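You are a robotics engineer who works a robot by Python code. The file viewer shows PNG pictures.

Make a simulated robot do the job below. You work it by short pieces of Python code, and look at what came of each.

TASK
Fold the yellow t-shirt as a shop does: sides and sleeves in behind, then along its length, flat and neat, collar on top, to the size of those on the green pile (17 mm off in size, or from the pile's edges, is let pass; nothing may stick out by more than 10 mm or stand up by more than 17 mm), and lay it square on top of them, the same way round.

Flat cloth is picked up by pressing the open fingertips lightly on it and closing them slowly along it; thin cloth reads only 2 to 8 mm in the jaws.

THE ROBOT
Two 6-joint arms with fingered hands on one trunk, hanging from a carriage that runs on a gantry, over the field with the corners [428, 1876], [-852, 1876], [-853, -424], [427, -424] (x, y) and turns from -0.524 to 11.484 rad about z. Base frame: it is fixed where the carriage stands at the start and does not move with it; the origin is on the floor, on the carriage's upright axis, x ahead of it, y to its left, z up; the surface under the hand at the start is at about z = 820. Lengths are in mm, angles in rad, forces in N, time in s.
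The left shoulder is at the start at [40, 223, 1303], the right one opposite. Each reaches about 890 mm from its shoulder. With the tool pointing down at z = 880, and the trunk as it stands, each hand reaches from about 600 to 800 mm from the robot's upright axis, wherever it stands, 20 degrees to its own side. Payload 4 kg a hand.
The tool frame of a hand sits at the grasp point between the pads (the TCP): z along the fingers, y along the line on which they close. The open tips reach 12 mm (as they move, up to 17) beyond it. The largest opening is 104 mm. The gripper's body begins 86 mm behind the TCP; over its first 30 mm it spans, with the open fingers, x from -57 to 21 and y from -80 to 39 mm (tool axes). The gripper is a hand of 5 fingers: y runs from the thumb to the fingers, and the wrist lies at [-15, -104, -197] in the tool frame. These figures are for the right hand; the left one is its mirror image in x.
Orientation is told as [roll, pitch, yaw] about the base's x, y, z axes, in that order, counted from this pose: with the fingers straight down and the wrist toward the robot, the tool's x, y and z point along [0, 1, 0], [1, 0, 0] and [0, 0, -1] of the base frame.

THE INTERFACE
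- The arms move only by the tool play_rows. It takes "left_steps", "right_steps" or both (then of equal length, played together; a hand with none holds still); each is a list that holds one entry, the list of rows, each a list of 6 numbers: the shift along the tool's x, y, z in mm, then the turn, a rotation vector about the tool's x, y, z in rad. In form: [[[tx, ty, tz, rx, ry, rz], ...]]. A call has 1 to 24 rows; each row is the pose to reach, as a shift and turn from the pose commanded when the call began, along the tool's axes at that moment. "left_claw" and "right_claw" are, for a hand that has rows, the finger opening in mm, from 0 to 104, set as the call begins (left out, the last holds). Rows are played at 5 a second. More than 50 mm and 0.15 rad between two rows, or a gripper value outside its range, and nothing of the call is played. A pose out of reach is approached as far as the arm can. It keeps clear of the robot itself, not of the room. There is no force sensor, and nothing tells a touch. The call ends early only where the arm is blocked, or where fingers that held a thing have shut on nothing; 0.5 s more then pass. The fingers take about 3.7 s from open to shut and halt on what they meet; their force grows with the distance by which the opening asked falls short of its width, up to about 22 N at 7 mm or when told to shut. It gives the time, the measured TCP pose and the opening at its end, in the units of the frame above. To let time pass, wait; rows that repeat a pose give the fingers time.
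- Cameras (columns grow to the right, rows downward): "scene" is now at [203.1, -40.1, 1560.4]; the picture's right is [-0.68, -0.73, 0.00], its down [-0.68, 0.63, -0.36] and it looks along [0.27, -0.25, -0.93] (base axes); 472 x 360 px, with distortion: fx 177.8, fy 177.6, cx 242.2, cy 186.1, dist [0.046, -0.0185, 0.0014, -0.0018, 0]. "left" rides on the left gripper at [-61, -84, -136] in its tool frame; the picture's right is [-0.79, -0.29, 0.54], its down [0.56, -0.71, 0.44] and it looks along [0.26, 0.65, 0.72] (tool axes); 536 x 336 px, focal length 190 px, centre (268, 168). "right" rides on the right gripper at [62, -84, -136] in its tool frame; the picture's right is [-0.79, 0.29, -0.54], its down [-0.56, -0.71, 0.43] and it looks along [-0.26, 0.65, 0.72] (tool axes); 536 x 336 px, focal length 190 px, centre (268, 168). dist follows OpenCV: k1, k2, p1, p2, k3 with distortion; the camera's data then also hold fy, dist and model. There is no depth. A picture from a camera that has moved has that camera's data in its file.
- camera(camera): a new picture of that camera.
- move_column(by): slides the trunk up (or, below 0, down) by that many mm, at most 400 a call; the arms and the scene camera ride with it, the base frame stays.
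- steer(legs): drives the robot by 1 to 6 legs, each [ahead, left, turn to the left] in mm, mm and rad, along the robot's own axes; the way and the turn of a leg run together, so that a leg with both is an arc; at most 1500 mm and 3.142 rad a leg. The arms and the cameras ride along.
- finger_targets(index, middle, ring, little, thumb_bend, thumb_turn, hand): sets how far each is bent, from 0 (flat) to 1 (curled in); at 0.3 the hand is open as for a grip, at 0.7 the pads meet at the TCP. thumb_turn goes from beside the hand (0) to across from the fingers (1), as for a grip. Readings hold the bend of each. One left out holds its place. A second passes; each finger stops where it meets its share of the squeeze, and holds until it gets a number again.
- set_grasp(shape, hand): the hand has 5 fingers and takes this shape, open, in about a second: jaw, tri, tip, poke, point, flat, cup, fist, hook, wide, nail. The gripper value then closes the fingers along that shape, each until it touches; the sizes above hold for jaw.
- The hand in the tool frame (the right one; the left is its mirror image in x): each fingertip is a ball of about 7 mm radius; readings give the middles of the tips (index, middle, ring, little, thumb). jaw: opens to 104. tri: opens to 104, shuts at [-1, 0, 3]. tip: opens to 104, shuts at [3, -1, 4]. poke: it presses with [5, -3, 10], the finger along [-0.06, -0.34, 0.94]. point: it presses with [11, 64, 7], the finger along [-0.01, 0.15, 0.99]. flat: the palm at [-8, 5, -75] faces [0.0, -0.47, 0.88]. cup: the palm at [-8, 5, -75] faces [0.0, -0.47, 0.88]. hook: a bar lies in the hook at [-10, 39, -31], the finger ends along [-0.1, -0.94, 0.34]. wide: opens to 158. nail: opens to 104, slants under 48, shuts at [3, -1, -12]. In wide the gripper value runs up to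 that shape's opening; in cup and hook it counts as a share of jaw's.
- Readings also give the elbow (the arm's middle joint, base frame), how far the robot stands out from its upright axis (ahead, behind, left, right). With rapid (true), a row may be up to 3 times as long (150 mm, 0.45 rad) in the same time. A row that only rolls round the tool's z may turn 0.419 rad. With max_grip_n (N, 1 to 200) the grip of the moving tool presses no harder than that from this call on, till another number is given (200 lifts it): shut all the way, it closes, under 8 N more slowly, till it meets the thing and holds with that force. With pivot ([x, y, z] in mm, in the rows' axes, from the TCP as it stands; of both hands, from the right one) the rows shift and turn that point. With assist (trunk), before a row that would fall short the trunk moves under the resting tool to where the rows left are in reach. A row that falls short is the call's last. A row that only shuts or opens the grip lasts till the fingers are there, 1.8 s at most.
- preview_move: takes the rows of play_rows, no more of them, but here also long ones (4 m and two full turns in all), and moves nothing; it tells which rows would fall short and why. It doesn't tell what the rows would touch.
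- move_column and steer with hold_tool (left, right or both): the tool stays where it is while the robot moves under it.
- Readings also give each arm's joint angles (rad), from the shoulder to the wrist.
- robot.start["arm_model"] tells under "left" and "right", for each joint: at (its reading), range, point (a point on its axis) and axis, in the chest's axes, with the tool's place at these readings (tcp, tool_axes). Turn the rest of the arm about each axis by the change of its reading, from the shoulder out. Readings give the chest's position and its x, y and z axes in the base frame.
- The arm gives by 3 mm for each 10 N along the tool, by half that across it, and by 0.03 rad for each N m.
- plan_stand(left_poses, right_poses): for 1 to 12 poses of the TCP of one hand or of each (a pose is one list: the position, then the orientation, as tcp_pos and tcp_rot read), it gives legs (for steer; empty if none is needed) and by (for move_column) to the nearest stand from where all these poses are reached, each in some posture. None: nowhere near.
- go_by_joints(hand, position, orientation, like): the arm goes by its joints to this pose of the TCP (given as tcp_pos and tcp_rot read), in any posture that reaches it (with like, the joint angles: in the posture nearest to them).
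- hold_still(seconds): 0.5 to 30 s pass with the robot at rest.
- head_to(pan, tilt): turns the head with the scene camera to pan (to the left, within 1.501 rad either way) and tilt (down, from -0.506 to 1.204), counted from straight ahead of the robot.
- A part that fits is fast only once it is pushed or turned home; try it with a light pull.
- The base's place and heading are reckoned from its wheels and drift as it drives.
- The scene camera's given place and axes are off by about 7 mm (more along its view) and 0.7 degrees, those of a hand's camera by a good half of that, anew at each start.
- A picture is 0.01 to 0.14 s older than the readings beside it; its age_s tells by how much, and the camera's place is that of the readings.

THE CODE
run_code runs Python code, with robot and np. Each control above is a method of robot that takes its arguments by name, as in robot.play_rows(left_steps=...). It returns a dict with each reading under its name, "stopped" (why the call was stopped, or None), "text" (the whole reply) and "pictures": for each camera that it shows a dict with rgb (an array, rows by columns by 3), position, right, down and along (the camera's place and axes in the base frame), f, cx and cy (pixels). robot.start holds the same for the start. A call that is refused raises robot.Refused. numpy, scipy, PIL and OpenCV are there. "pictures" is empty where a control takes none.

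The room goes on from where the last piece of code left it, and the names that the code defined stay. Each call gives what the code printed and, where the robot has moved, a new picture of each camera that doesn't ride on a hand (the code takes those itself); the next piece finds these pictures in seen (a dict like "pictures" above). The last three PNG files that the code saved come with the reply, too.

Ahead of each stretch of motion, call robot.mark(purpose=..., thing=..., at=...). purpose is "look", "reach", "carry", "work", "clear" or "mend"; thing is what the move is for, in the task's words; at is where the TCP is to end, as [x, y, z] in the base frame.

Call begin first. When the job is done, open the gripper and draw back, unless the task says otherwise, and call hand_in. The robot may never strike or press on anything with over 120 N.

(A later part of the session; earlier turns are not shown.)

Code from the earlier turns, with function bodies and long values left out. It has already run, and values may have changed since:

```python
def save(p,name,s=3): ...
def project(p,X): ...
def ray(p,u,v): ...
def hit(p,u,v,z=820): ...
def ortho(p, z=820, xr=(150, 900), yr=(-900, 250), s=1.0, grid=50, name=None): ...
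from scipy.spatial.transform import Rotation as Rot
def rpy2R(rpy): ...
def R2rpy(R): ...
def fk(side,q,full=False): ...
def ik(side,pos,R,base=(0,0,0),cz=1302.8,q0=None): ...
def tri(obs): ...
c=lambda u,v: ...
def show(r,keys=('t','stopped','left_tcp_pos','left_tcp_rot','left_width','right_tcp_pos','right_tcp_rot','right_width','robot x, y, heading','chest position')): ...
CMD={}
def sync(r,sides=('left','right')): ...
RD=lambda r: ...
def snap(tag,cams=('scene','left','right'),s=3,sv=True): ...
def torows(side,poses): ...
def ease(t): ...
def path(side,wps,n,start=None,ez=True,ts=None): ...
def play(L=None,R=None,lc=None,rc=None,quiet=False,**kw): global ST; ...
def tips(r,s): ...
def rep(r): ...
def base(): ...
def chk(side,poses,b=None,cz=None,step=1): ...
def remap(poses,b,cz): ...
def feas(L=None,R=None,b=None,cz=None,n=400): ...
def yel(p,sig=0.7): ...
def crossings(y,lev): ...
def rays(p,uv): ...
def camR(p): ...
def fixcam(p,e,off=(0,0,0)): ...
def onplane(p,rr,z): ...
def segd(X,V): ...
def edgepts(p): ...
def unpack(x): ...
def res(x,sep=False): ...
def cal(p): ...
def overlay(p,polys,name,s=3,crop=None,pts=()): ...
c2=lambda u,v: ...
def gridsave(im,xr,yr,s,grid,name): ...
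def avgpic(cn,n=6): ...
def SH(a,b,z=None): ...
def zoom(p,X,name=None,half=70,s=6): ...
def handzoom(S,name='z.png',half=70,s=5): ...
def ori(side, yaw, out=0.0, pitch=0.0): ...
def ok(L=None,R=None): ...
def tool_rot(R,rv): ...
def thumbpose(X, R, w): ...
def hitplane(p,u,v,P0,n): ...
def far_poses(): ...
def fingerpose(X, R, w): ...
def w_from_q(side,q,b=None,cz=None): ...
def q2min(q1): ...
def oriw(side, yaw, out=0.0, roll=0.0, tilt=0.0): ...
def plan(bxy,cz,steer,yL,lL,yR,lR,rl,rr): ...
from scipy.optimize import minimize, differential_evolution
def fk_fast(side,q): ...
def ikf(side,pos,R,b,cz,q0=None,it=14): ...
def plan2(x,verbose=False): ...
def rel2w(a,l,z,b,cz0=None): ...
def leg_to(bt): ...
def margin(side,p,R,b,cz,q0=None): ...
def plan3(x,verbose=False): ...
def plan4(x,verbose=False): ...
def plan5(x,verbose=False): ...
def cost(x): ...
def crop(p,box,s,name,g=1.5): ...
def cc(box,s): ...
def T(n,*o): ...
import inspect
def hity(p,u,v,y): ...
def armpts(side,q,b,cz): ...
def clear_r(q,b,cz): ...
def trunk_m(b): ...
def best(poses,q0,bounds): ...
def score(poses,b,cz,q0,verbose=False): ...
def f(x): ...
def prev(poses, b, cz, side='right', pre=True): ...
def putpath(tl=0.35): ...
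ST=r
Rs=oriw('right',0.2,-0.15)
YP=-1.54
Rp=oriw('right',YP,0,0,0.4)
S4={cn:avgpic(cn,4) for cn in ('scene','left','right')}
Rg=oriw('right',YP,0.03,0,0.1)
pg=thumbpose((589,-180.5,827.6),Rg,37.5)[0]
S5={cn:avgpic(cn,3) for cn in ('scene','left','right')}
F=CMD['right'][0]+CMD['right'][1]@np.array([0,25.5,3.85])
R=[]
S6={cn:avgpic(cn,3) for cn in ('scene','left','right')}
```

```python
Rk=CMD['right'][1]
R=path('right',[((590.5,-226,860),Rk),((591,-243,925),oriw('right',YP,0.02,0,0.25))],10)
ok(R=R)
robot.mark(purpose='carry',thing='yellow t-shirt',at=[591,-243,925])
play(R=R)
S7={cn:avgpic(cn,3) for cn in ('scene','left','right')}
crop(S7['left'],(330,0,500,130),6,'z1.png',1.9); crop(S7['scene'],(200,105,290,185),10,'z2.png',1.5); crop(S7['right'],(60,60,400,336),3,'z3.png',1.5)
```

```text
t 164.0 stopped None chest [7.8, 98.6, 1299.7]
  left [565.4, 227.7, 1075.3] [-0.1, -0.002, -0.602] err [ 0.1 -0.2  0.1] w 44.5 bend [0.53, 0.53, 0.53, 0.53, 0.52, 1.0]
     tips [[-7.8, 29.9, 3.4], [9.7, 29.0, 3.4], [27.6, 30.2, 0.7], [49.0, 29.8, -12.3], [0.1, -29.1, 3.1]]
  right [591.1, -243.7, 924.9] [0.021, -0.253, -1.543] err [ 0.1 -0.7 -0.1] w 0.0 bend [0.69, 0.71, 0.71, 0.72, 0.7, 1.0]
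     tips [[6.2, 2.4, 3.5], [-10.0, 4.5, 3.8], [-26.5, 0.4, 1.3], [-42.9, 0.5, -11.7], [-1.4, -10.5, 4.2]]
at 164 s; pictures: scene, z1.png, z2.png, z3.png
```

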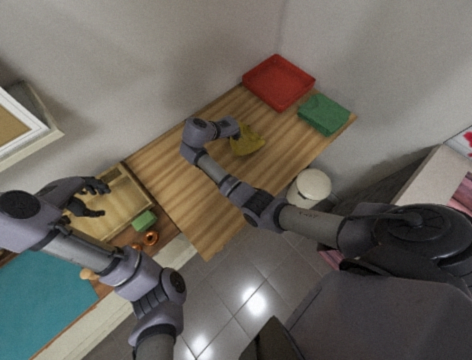

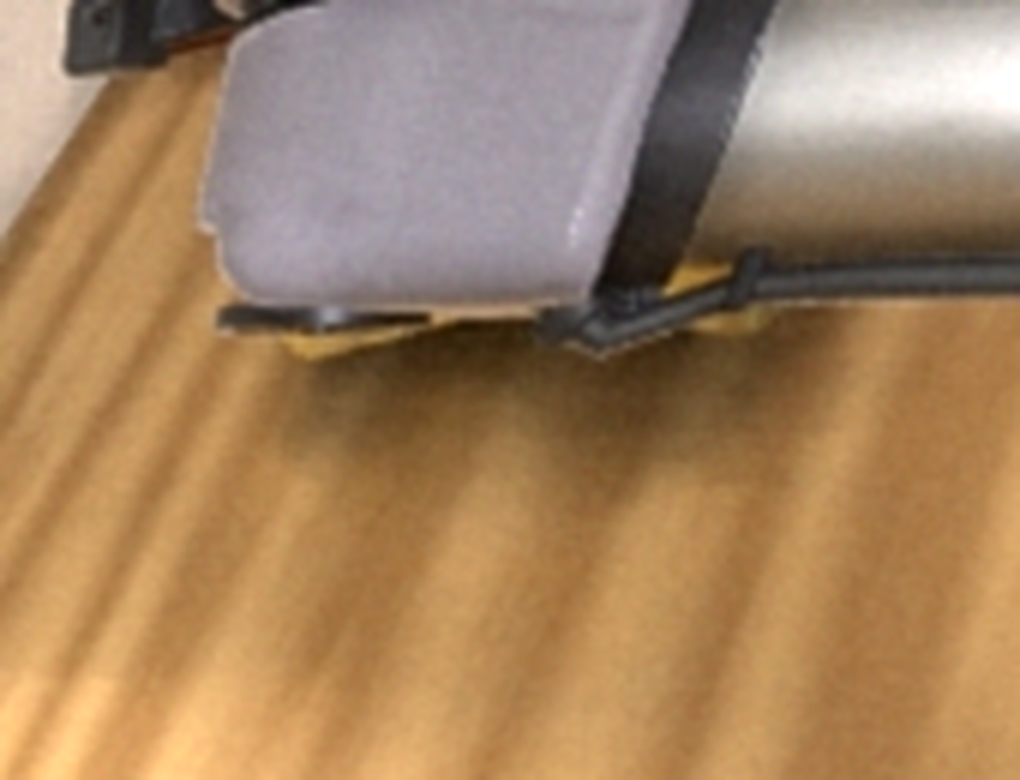

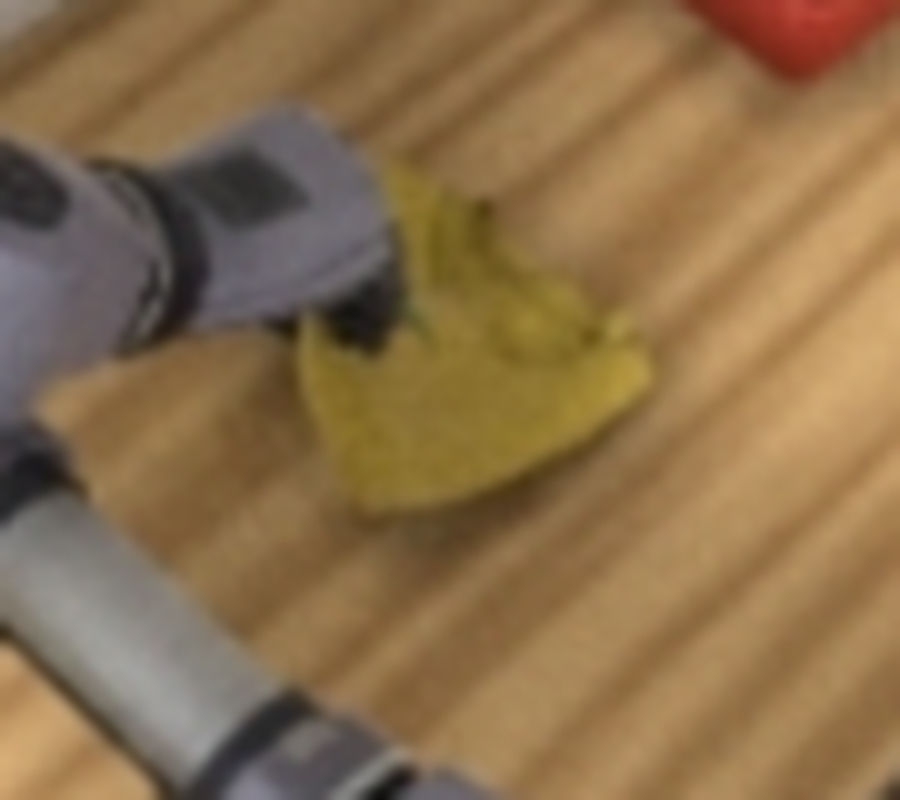

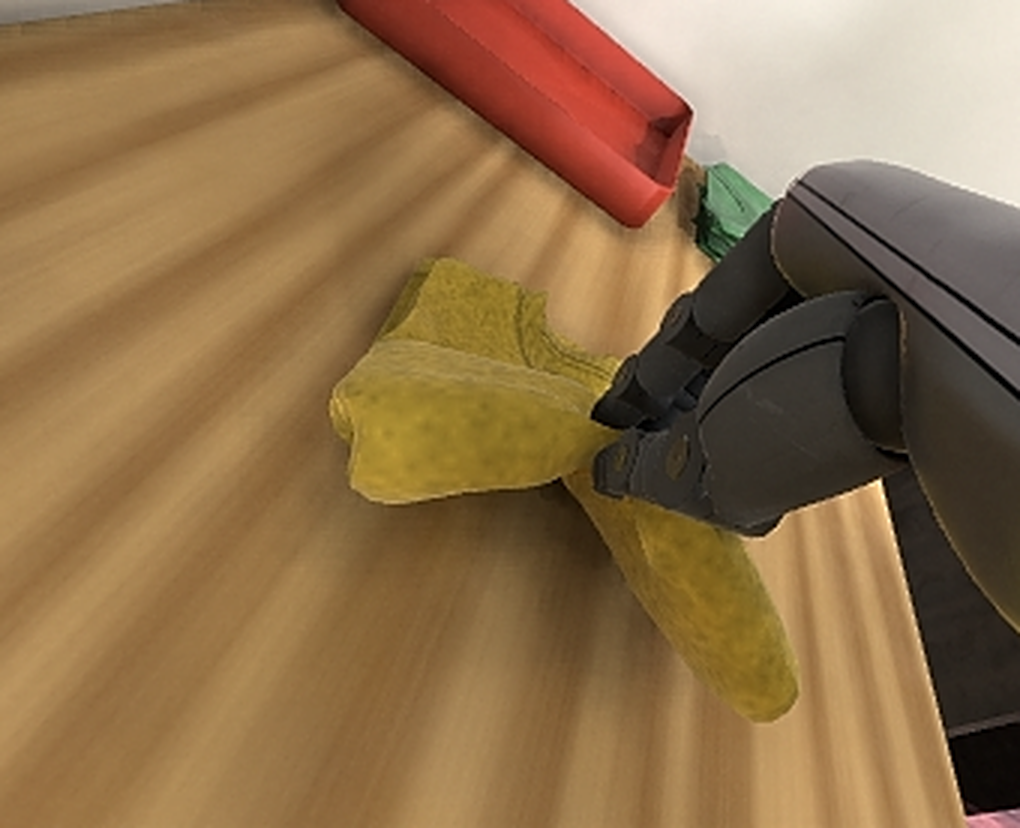

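```python
R=path('right',[((591,-290,1005),oriw('right',YP,0.02,0,0.2)),((588,-355,1070),oriw('right',YP+0.1,0.02,0,0.12)),((570,-440,1090),oriw('right',-0.85,0.0,0,0.1)),((540,-520,1095),oriw('right',-0.15,0.0,0,0.1))],24,ts=[0,0.25,0.48,0.74,1])
print(max(np.linalg.norm(Rot.from_matrix(R[i][1].T@R[i+1][1]).as_rotvec()) for i in range(23)))
ok(R=R)
B=(0,-90,-0.5)
print(score([R[-1]],B,1300,[0.8,0.1,0,1.0,0.3,-1.4,-0.3],True))
robot.mark(purpose='carry',thing='yellow t-shirt',at=[540,-520,1095])
play(R=R)
S8={cn:avgpic(cn,3) for cn in ('scene','left','right')}
save(S8['left'],'z1.png',2); crop(S8['scene'],(200,60,340,170),8,'z2.png',1.5); crop(S8['right'],(0,0,536,336),2,'z3.png',1.5)
```

```text
0.12456597222222203
[ 540. -520. 1095.] [ 0.85 -0.27  0.    1.45 -0.03 -1.59 -0.23] e 0.0 m 33 wall 254 hz 1227 elb [ 209. -354. 1105.] wr [ 431. -469. 1288.]
32.81188943032062
t 169.6 stopped None chest [7.8, 98.8, 1299.7]
  left [565.4, 228.1, 1075.2] [-0.1, -0.002, -0.602] err [0.1 0.2 0. ] w 44.5 bend [0.53, 0.53, 0.53, 0.53, 0.52, 1.0]
     tips [[-7.8, 29.9, 3.4], [9.7, 29.0, 3.4], [27.6, 30.2, 0.7], [49.0, 29.8, -12.3], [0.1, -29.1, 3.1]]
  right [540.0, -519.6, 1094.8] [0.004, -0.101, -0.148] err [ 0.   0.4 -0.2] w 0.0 bend [0.69, 0.71, 0.72, 0.72, 0.7, 1.0]
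     tips [[6.2, 2.4, 3.5], [-10.0, 4.5, 3.8], [-26.5, 0.4, 1.3], [-42.9, 0.5, -11.7], [-1.4, -10.5, 4.2]]
at 170 s; pictures: scene, z1.png, z2.png, z3.png
```

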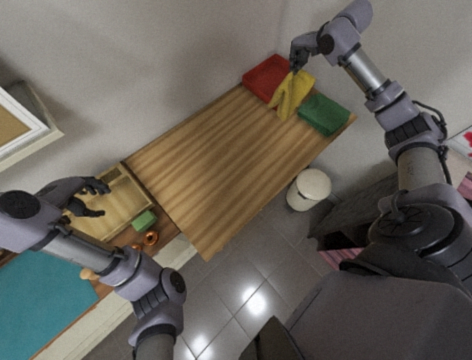

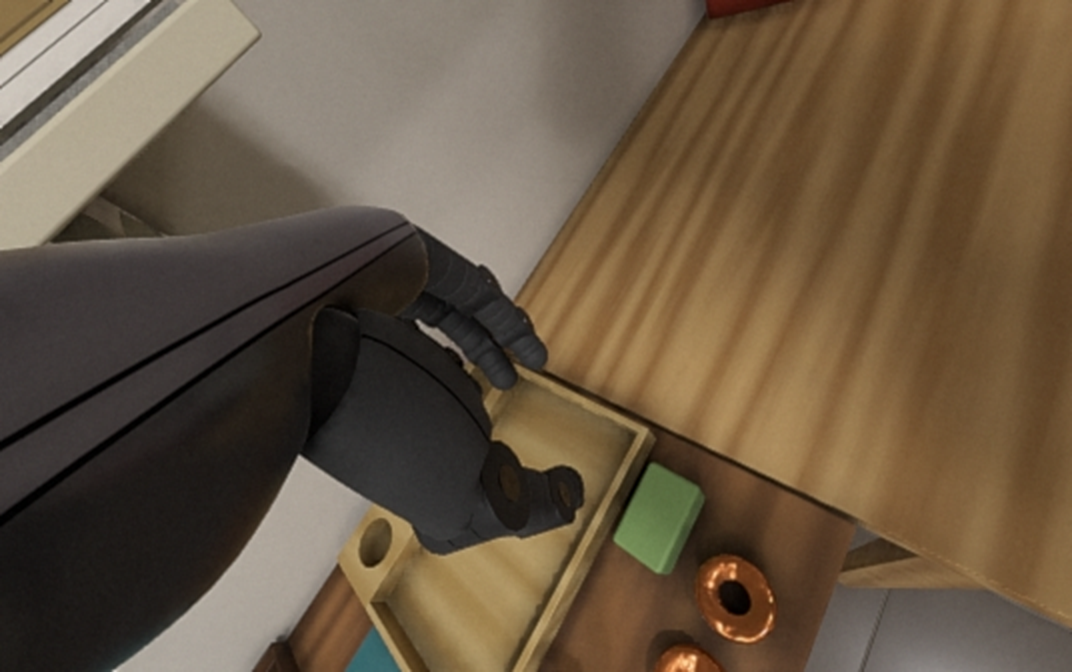

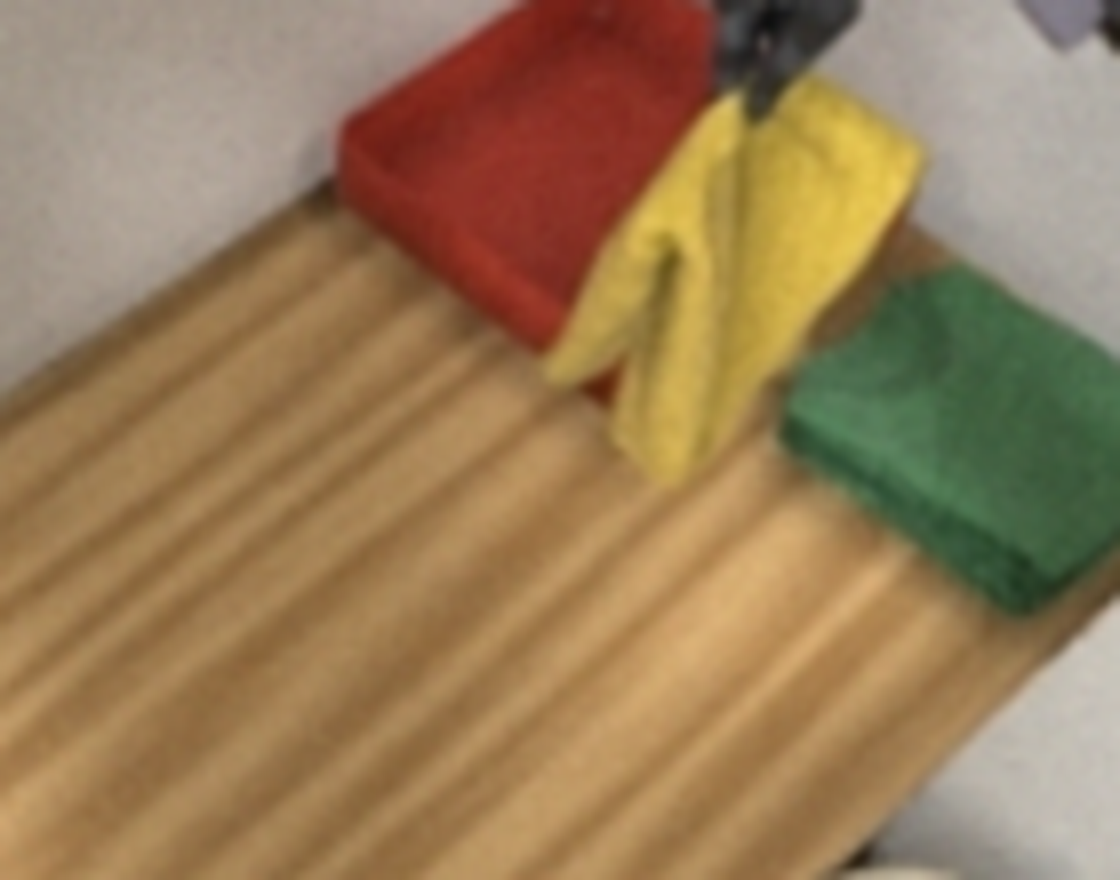

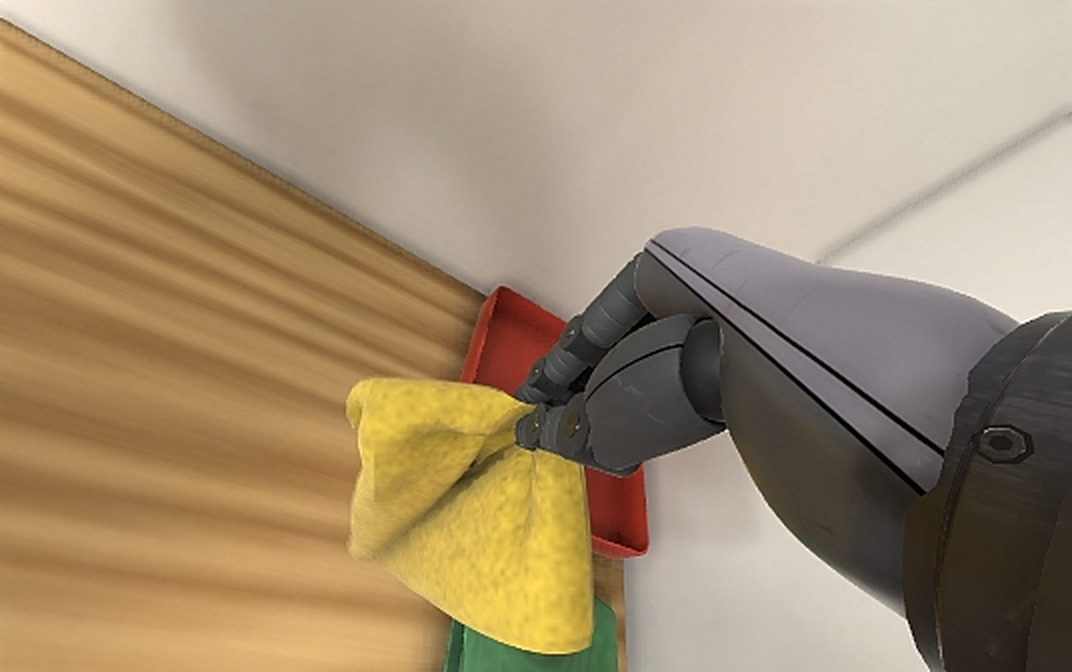

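```python
robot.mark(purpose='carry',thing='yellow t-shirt',at=[540,-520,1095])
r=robot.steer(legs=[leg_to(B)],hold_tool='right'); ST=r; sync(r); rep(r); print(base())
S9={cn:avgpic(cn,5) for cn in ('scene','left','right')}
save(S9['left'],'z1.png',2); save(S9['scene'],'z2.png',3); crop(S9['right'],(0,0,536,336),2,'z3.png',1.5)
```

```text
t 175.0 stopped None chest [-1.9, -91.2, 1299.7]
  left [550.2, -241.9, 1075.2] [-0.099, -0.002, -1.096] err [0. 0. 0.] w 44.5 bend [0.53, 0.53, 0.53, 0.53, 0.52, 1.0]
     tips [[-7.8, 29.9, 3.4], [9.7, 29.0, 3.4], [27.6, 30.2, 0.7], [49.0, 29.8, -12.3], [0.1, -29.1, 3.1]]
  right [541.8, -518.2, 1094.9] [-0.002, -0.103, -0.152] err [0. 0. 0.] w 0.0 bend [0.69, 0.71, 0.72, 0.72, 0.7, 1.0]
     tips [[6.2, 2.4, 3.5], [-10.0, 4.5, 3.8], [-26.5, 0.4, 1.3], [-42.9, 0.5, -11.7], [-1.4, -10.5, 4.2]]
(1.5, -92.3, -0.496)
at 176 s; pictures: scene, z1.png, z2.png, z3.png
```

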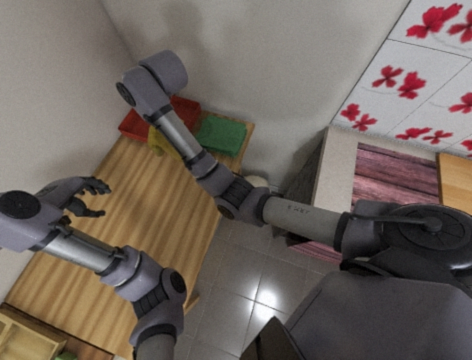

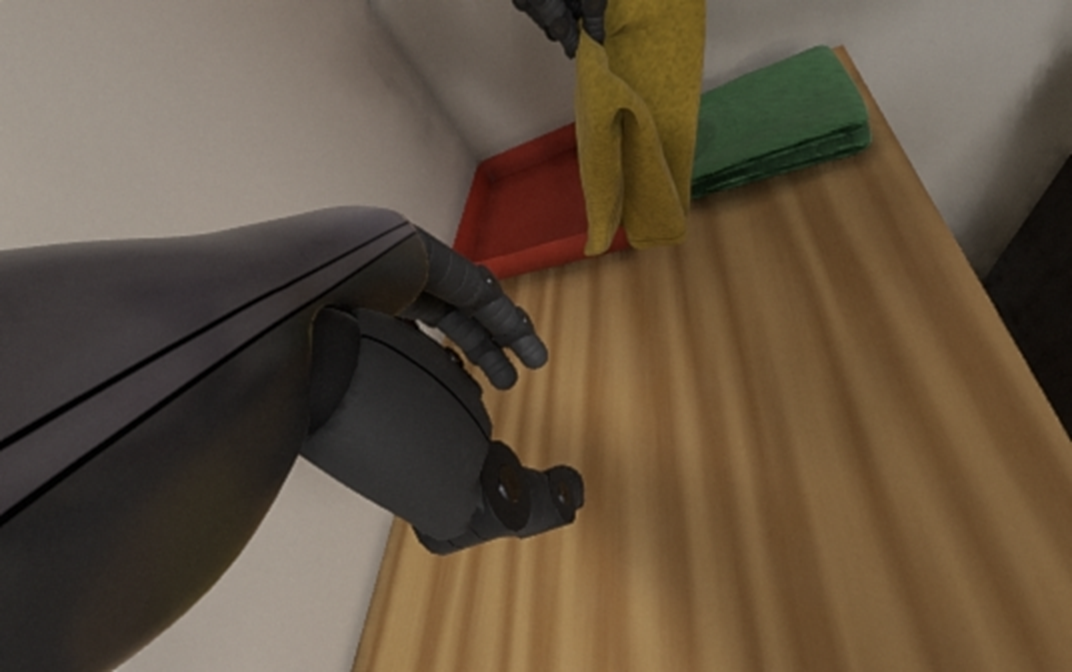

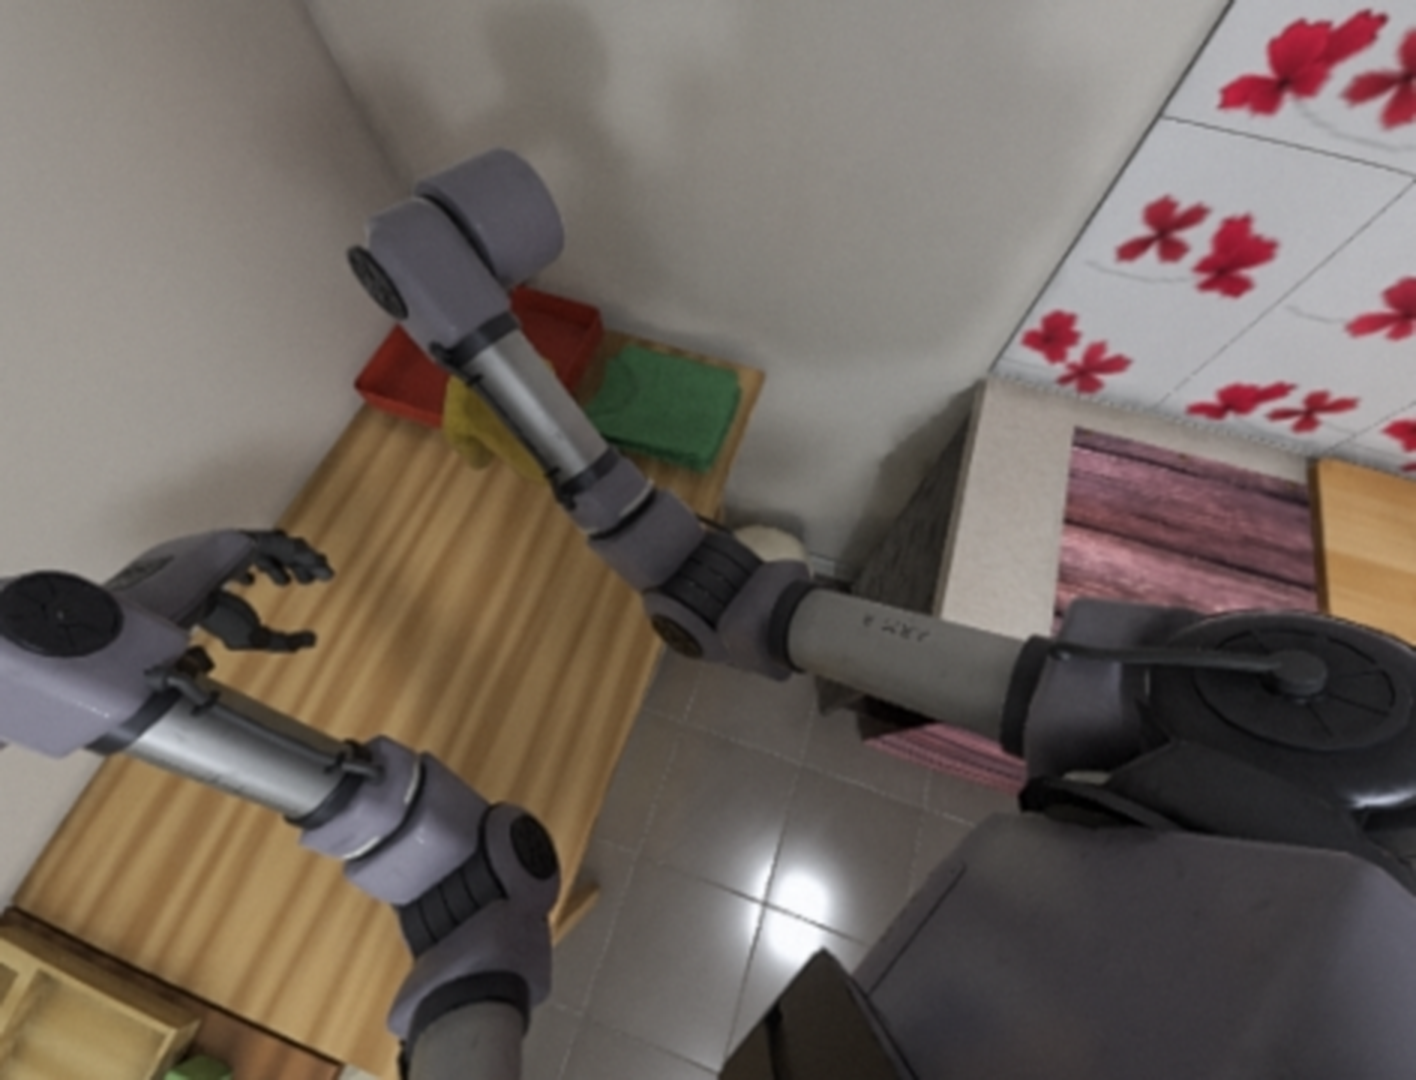

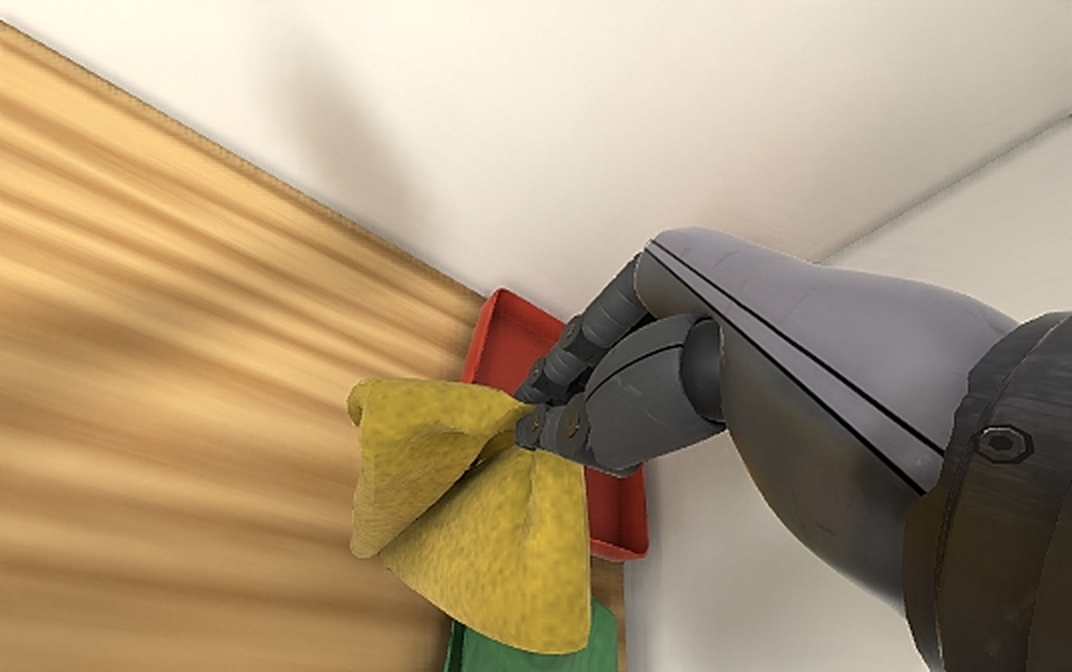

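```python
pl9,pr9,ps9=cal(S9['left']),cal(S9['right']),cal(S9['scene'])
crop(S9['left'],(250,0,450,140),7,'z1.png',2.0)
ortho(ps9,851,(270,600),(-860,-570),3,25,'z2.png')
crop(S9['right'],(160,170,320,336),6,'z3.png',1.3)
print(pl9['position'],ps9['position'],pr9['position'])
```

```text
[ 476.01107467 -192.70087118 1203.6777117 ] [ 147.7605221  -225.05400409 1550.2176081 ] [ 450.59879194 -439.87733767 1221.4431317 ]
at 176 s; pictures: z1.png, z2.png, z3.png
```

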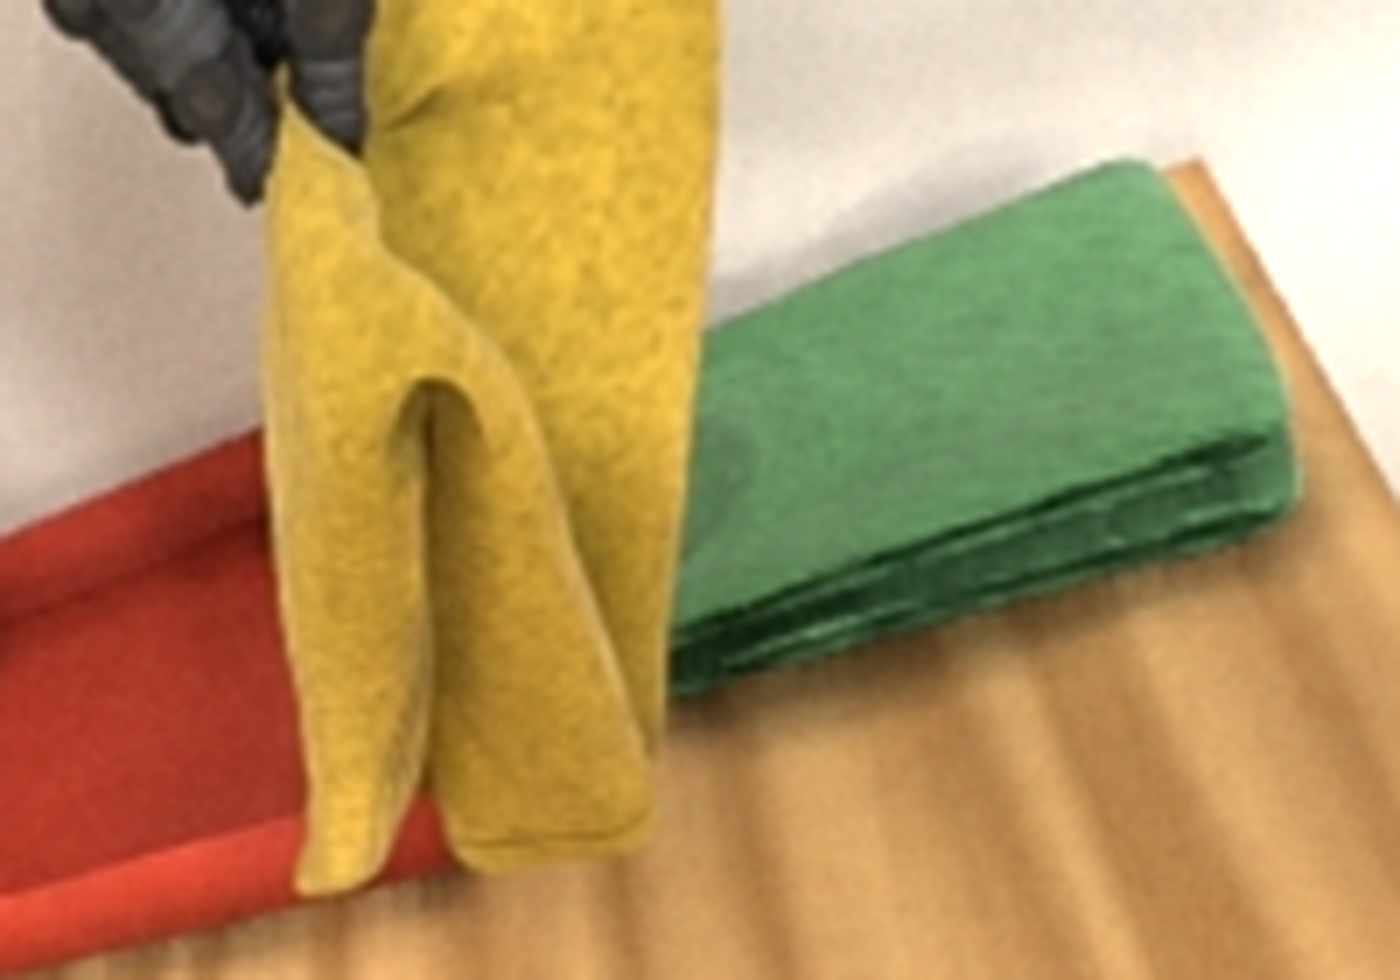

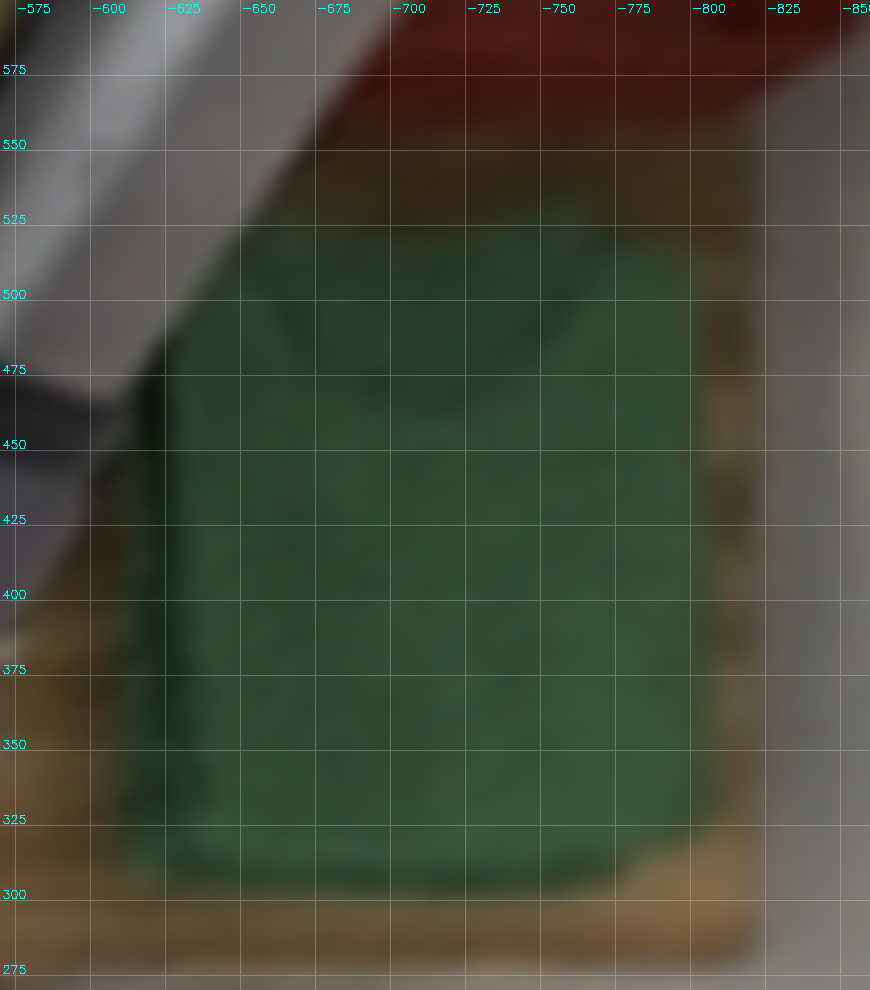

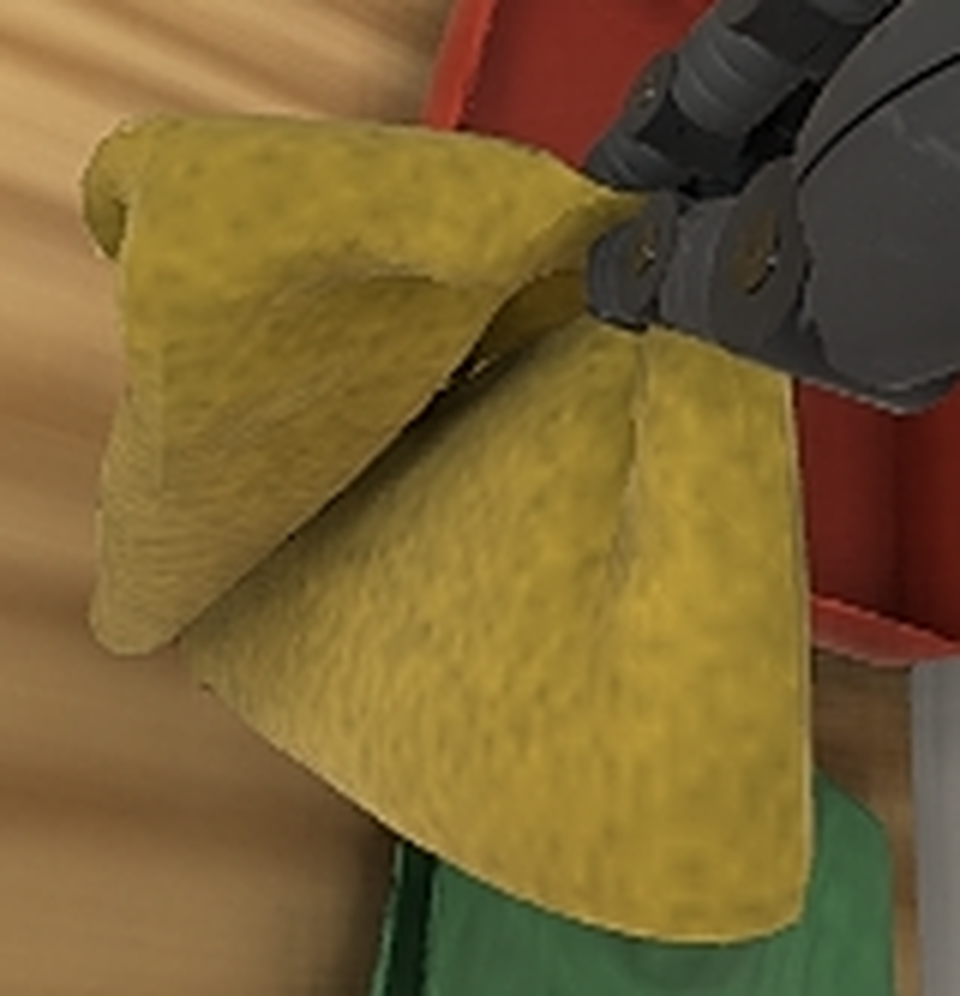

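```python
zl=cc((250,0,450,140),7); zr=cc((160,170,320,336),6); zs=cc((200,60,340,170),8); ps8=cal(S8['scene'])
T('L fold corner',(pl9,*zl(435,365)),(pr9,*zr(125,200)),(ps8,*zs(668,235)))
T('L hem corner',(pl9,*zl(630,850)),(pr9,*zr(120,650)),(ps8,*zs(668,485)))
T('L hem corner b',(pl9,*zl(480,865)),(ps8,*zs(615,440)))
T('L shoulder',(pl9,*zl(330,890)),(pr9,*zr(90,200)),(ps8,*zs(552,380)))
T('R fold corner',(pr9,*zr(785,925)),(ps8,*zs(925,150)))
T('R hem corner',(pl9,*zl(655,750)),(pr9,*zr(200,680)),(ps8,*zs(715,450)))
crop(S8['scene'],(255,60,325,130),14,'z2.png',1.2); crop(S9['scene'],(135,110,205,175),14,'z1.png',1.8)
```

```text
L fold corner [ 520.1 -452.7 1068.6] [[-1.7, -0.7], [-1.7, 4.3], [-0.4, -0.1]]
L hem corner [ 512.7 -516.1  862.4] [[1.1, -0.9], [0.9, -3.8], [0.3, 0.6]]
L hem corner b [ 562.6 -521.4  862.5] [[0.3, 0.6], [0.1, -0.3]]
L shoulder [ 581.7 -457.8  938. ] [[2.3, -1.8], [0.8, 1.5], [-1.8, -0.3]]
R fold corner [ 460.2 -552.3 1090.1] [[0.8, 0.9], [-0.2, 0.1]]
R hem corner [ 502.2 -533.4  886.6] [[0.1, -1.1], [0.5, -0.6], [-0.3, 0.5]]
at 176 s; pictures: z2.png, z1.png
```

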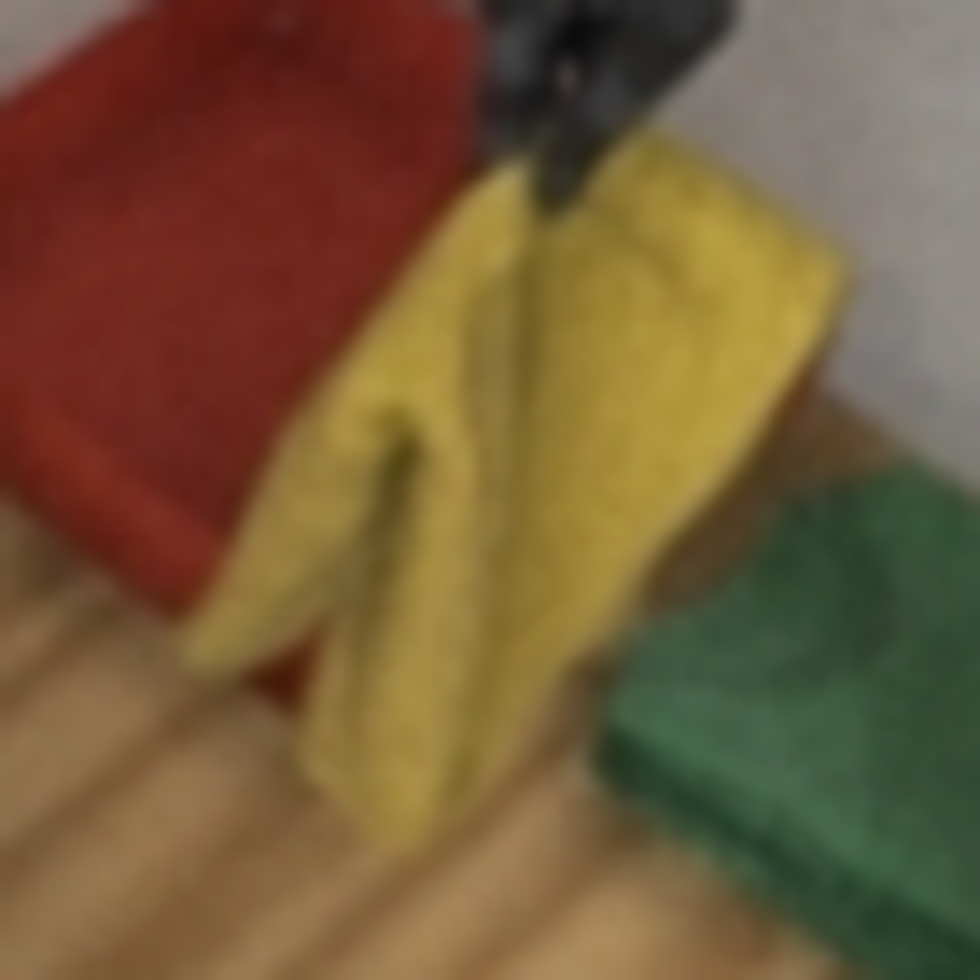

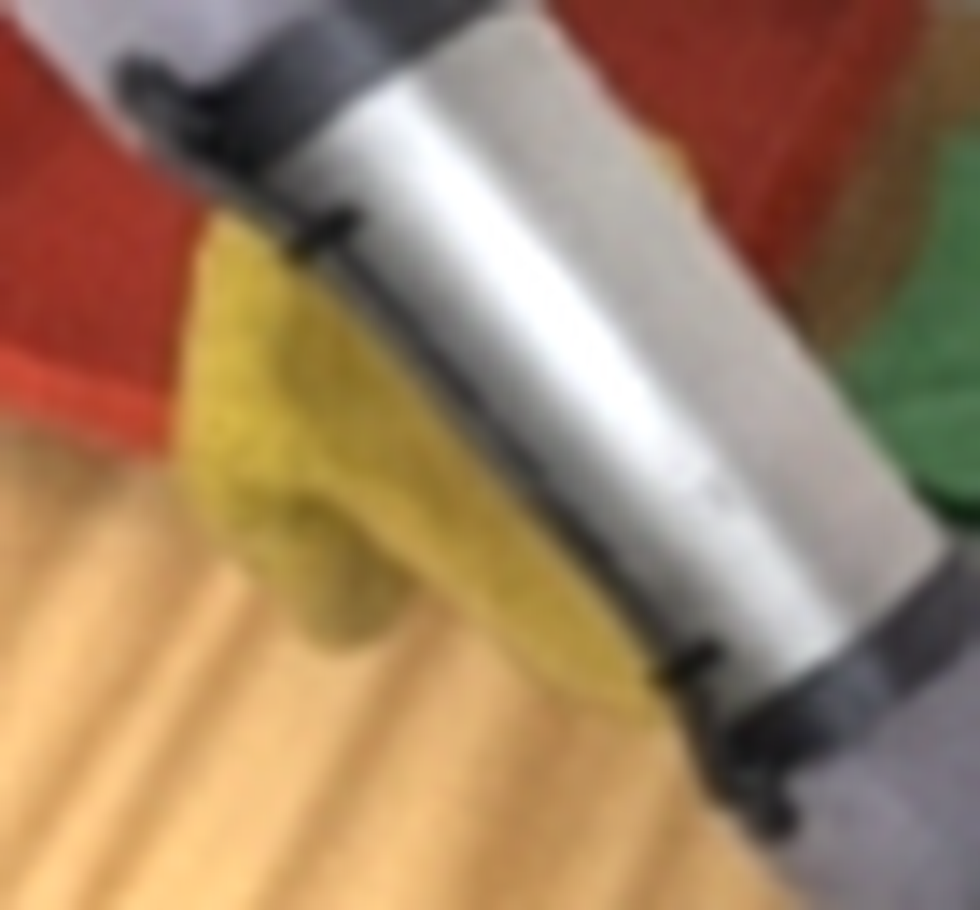

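```python
def relay(x1,y1,a,tl=-0.35):
    d=np.array([np.cos(a),np.sin(a),0]); E_=np.array([x1,y1,0.])
    return [(E_+d*s+[0,0,z],oriw('right',a,0,0,t_)) for s,z,t_ in ((-275,1075,0.05),(-200,1030,0),(-110,975,tl*0.4),(-45,915,tl*0.8),(0,840,tl))]
def f(x):
    b=x[:3]; W=relay(*x[3:6])
    m=min(score(W,b,1300,[0.6,0.2,0,1.3,0.4,-1.4,-0.3]),score(putpath()[::2],b,1300,[0.9,0.4,0,1.0,0.8,-1.2,-0.6]),trunk_m(b))
    m=min(m,W[0][0][0]-340+20, (x[4]+450)+20, (W[0][0][1]+500)+20)
    return -min(m,25)+0.002*np.hypot(x[0]-1.5,x[1]+92)+2*abs(x[2]+0.496)+abs(x[5])*2
for seed in(1,2):
    r=differential_evolution(f,[(-50,150),(-150,80),(-0.52,0.1),(540,680),(-460,-350),(-0.2,0.8)],maxiter=40,popsize=8,seed=seed,polish=False)
    x=r.x; print(np.round(x,2),-r.fun); score(relay(*x[3:6]),x[:3],1300,[0.6,0.2,0,1.3,0.4,-1.4,-0.3],True); score(putpath(),x[:3],1300,[0.9,0.4,0,1.0,0.8,-1.2,-0.6],True)
```

```text
[ 123.07   34.55   -0.49  620.15 -398.42    0.31] 24.018662441090584
[ 358. -483. 1075.] [ 0.17  1.13  0.    2.21  1.43 -1.28 -0.17] e 0.0 m 28 wall 241 hz 1216 elb [ -46. -481. 1160.] wr [ 245. -483. 1272.]
[ 430. -460. 1030.] [ 0.41  0.46  0.    2.06  0.94 -1.8  -0.33] e 0.0 m 51 wall 267 hz 1170 elb [ 112. -386. 1029.] wr [ 333. -457. 1237.]
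[ 515. -432.  975.] [ 0.58  0.03  0.    1.69  0.4  -1.88 -0.62] e 0.0 m 37 wall 301 hz 1122 elb [ 236. -290. 1028.] wr [ 459. -423. 1199.]
[ 577. -412.  915.] [ 0.71 -0.13  0.    1.24  0.14 -1.68 -0.7 ] e 0.0 m 78 wall 329 hz 1074 elb [ 290. -257. 1060.] wr [ 555. -395. 1145.]
[ 620. -398.  840.] [ 0.87 -0.18  0.    0.68  0.07 -1.33 -0.69] e 0.0 m 28 wall 348 hz 1005 elb [ 327. -260. 1105.] wr [ 613. -376. 1070.]
[ 500 -712 1090] [ 1.12  0.51  0.    0.86  0.8  -1.52 -0.79] e 0.0 m 30 wall 40 hz 1201 elb [ 222. -464. 1197.] wr [ 402. -697. 1300.]
[ 460 -713 1045] [ 0.88  0.63  0.    1.07  1.   -1.45 -0.76] e 0.0 m 28 wall 38 hz 1149 elb [ 164. -469. 1146.] wr [ 350. -697. 1249.]
[ 400 -716  980] [ 0.6   0.78  0.    1.19  1.27 -1.27 -0.81] e 0.0 m 26 wall 36 hz 1072 elb [  82. -471. 1115.] wr [ 280. -703. 1179.]
[ 350 -718  910] [ 0.39  0.87  0.    1.12  1.59 -1.08 -1.06] e 0.0 m 32 wall 42 hz 979 elb [  28. -466. 1106.] wr [ 214. -715. 1101.]
[ 322 -720  866] [ 0.37  0.86  0.    0.97  1.72 -1.06 -1.27] e 0.0 m 41 wall 51 hz 926 elb [  24. -463. 1102.] wr [ 182. -727. 1056.]
[ 124.42   45.45   -0.49  609.51 -414.52    0.28] 24.062874375022496
[ 345. -490. 1075.] [-0.    1.44  0.    2.2   1.57 -0.96 -0.18] e 0.0 m 30 wall 238 hz 1216 elb [ -79. -485. 1254.] wr [ 232. -486. 1272.]
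[ 417. -469. 1030.] [ 0.37  0.58  0.    2.06  1.02 -1.72 -0.3 ] e 0.0 m 51 wall 261 hz 1172 elb [  84. -398. 1042.] wr [ 319. -463. 1236.]
[ 504. -445.  975.] [ 0.57  0.11  0.    1.7   0.47 -1.86 -0.58] e 0.0 m 42 wall 290 hz 1123 elb [ 222. -301. 1028.] wr [ 446. -433. 1198.]
[ 566. -427.  915.] [ 0.7  -0.07  0.    1.26  0.19 -1.68 -0.68] e 0.0 m 95 wall 316 hz 1074 elb [ 282. -265. 1058.] wr [ 544. -408. 1145.]
[ 610. -415.  840.] [ 0.87 -0.12  0.    0.7   0.11 -1.34 -0.69] e 0.0 m 31 wall 333 hz 1005 elb [ 322. -264. 1102.] wr [ 603. -392. 1070.]
[ 500 -712 1090] [ 1.18  0.52  0.    0.76  0.79 -1.49 -0.84] e 0.0 m 31 wall 41 hz 1199 elb [ 229. -456. 1213.] wr [ 403. -698. 1301.]
[ 460 -713 1045] [ 0.93  0.63  0.    1.    1.   -1.45 -0.8 ] e 0.0 m 29 wall 39 hz 1147 elb [ 172. -462. 1157.] wr [ 352. -699. 1250.]
[ 400 -716  980] [ 0.64  0.78  0.    1.12  1.27 -1.29 -0.86] e 0.0 m 27 wall 37 hz 1071 elb [  92. -463. 1121.] wr [ 281. -704. 1180.]
[ 350 -718  910] [ 0.44  0.86  0.    1.04  1.58 -1.11 -1.11] e 0.0 m 34 wall 44 hz 978 elb [  41. -459. 1111.] wr [ 215. -717. 1102.]
[ 322 -720  866] [ 0.44  0.85  0.    0.87  1.71 -1.1  -1.33] e 0.0 m 45 wall 55 hz 926 elb [  41. -457. 1108.] wr [ 183. -730. 1056.]
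at 176 s; pictures: none, as the robot has not moved
```

```python
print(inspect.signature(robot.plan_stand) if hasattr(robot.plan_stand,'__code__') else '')
def pose6(p,R): return [float(v) for v in np.r_[p,R2rpy(R)]]
def ask(Lp,Rp_):
    r=robot.plan_stand(left_poses=[pose6(*x) for x in Lp],right_poses=[pose6(*x) for x in Rp_])
    print(r['text'][:600].replace('\n',' | ')); return r
Rl_=oriw('left',-1.9,0.0,0,0.45); Rr_=oriw('right',-0.25,0.0,0,0.1)
r=ask([((330,-640,870),Rl_),((520,-640,1070),Rl_)],[((330,-790,870),Rr_),((520,-790,1070),Rr_)])
print({k:v for k,v in r.items() if k not in('text','pictures')})
```

```text
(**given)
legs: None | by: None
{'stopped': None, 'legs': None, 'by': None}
at 176 s; pictures: scene
```

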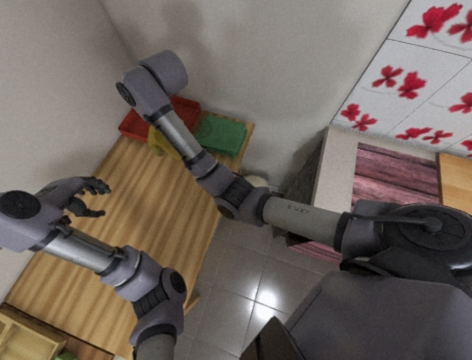

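```python
def ask1(side,poses):
    r=robot.plan_stand(**{side+'_poses':[pose6(*x) for x in poses]})
    b=np.array(base(),float)
    if r['legs'] is None: return None
    for l in r['legs']:
        a=b[2]+l[2]/2; k=np.sinc(l[2]/2/np.pi)
        b=b+[k*(l[0]*np.cos(a)-l[1]*np.sin(a)),k*(l[0]*np.sin(a)+l[1]*np.cos(a)),l[2]]
    return np.round(b,2),round(ST['chest position'][2]+(r['by'] or 0))
print('L',ask1('left',[((330,-640,870),Rl_)]))
print('L',ask1('left',[((330,-640,870),oriw('left',-1.2,0.5,0,0.2))]))
print('L',ask1('left',[((500,-640,870),Rl_)]))
for z in (500,700,900,1100,1300):
    print(z,[ask1('right',[((x,-300,z),oriw('right',0,0,0,0.3))]) for x in (950,1050,1150,1250)])
```

```text
L (array([  -3.92, -259.92,   -0.76]), 1300)
L (array([  -3.92, -259.92,   -0.76]), 1300)
L (array([  62.04, -295.61,   -0.5 ]), 1100)
500 [(array([427.74, -72.8 ,  -0.23]), 1000), (array([427.64, -97.99,   0.03]), 1000), (array([ 427.61, -133.56,    0.55]), 1000), (array([ 427.35, -230.07,    1.08]), 1000)]
700 [(array([408.12,  28.77,  -0.5 ]), 1100), (array([408.12,  28.77,  -0.23]), 1000), (array([427.64, -97.99,   0.03]), 1000), (array([ 427.61, -133.56,    0.55]), 1000)]
900 [(array([408.12,  28.77,  -0.5 ]), 1300), (array([408.12,  28.77,  -0.23]), 1200), (array([427.64, -97.99,   0.03]), 1200), (array([ 427.61, -133.56,    0.55]), 1200)]
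1100 [(array([306.47,  -1.49,  -0.23]), 1300), (array([372.43, -37.19,  -0.23]), 1300), (array([427.64, -97.99,   0.03]), 1300), (array([427.64, -97.99,   0.55]), 1300)]
1300 [(array([306.47,  -1.49,  -0.23]), 1300), (array([427.74, -72.8 ,  -0.23]), 1300), (array([427.64, -97.99,   0.03]), 1400), (array([427.64, -97.99,   0.55]), 1400)]
at 176 s; pictures: scene
```

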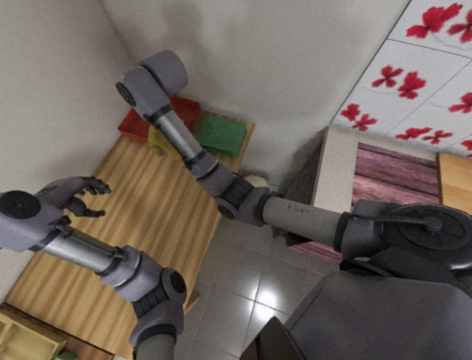

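```python
for z in (100,200,300,400):
    print(z,'free',ask1('right',[((100,100,z),oriw('right',0,0,0,0.3))]),'table',ask1('right',[((950,-300,z),oriw('right',0,0,0,0.3))]),'counter',ask1('right',[((-200,-1000,z),oriw('right',-1.5,0,0,0.3))]))
print(robot.start['text'][:3000])
```

```text
100 free (array([-53.61, 278.63,  -0.5 ]), 700) table None counter (array([-207.24, -320.45,   -0.23]), 700)
200 free (array([-53.61, 278.63,  -0.5 ]), 800) table (array([  97.73, -229.65,    1.08]), 700) counter (array([ -69.89, -224.22,   -0.5 ]), 700)
300 free (array([-53.61, 278.63,  -0.5 ]), 900) table (array([103.16, -62.03,   0.55]), 700) counter (array([ -69.89, -224.22,   -0.5 ]), 800)
400 free (array([-53.61, 278.63,  -0.5 ]), 1000) table (array([427.64, -97.99,   0.03]), 1000) counter (array([ -69.89, -224.22,   -0.5 ]), 900)
t: 0.0
left_tcp_pos: [592.5, 424.9, 1051.2]
left_tcp_rot: [0.0, 0.0, 0.002]
left_width: 103.7
left_shape: jaw
left_bend: [0.3, 0.3, 0.3, 0.3, 0.3, 0.98]
left_fingertips: [[-10.9, 58.0, 2.7], [9.3, 59.2, 3.9], [31.2, 59.1, 0.3], [55.0, 54.8, -18.0], [0.0, -59.2, 2.5]]
left_joint angles: [0.583, 0.487, 0.0, 1.712, 0.487, -1.634, 0.068]
left_elbow: [233.0, 384.0, 1065.0]
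right_tcp_pos: [486.1, -388.7, 1051.4]
right_tcp_rot: [0.0, 0.0, 0.0]
right_width: 103.7
right_shape: jaw
right_bend: [0.3, 0.3, 0.3, 0.3, 0.3, 0.98]
right_fingertips: [[11.4, 57.6, 3.2], [-9.5, 59.0, 4.0], [-31.3, 59.1, -0.3], [-55.1, 54.9, -17.9], [0.5, -58.9, 1.7]]
right_joint angles: [0.232, 0.716, 0.0, 2.199, 0.648, -1.653, 0.398]
right_elbow: [129.0, -449.0, 1057.0]
trunk travel left (down, up): [-636.0, 164.0]
robot x, y, heading: [0.4, 1.0, 0.002]
stands out: [670.0, 90.0, 490.0, 530.0]
chest position: [0.0, 0.0, 1302.8]
chest axes: [[1.0, 0.0, 0.0], [0.0, 1.0, 0.0], [0.0, 0.0, 1.0]]
head pan, tilt: [-0.749, 1.199]
at 176 s; pictures: scene
```

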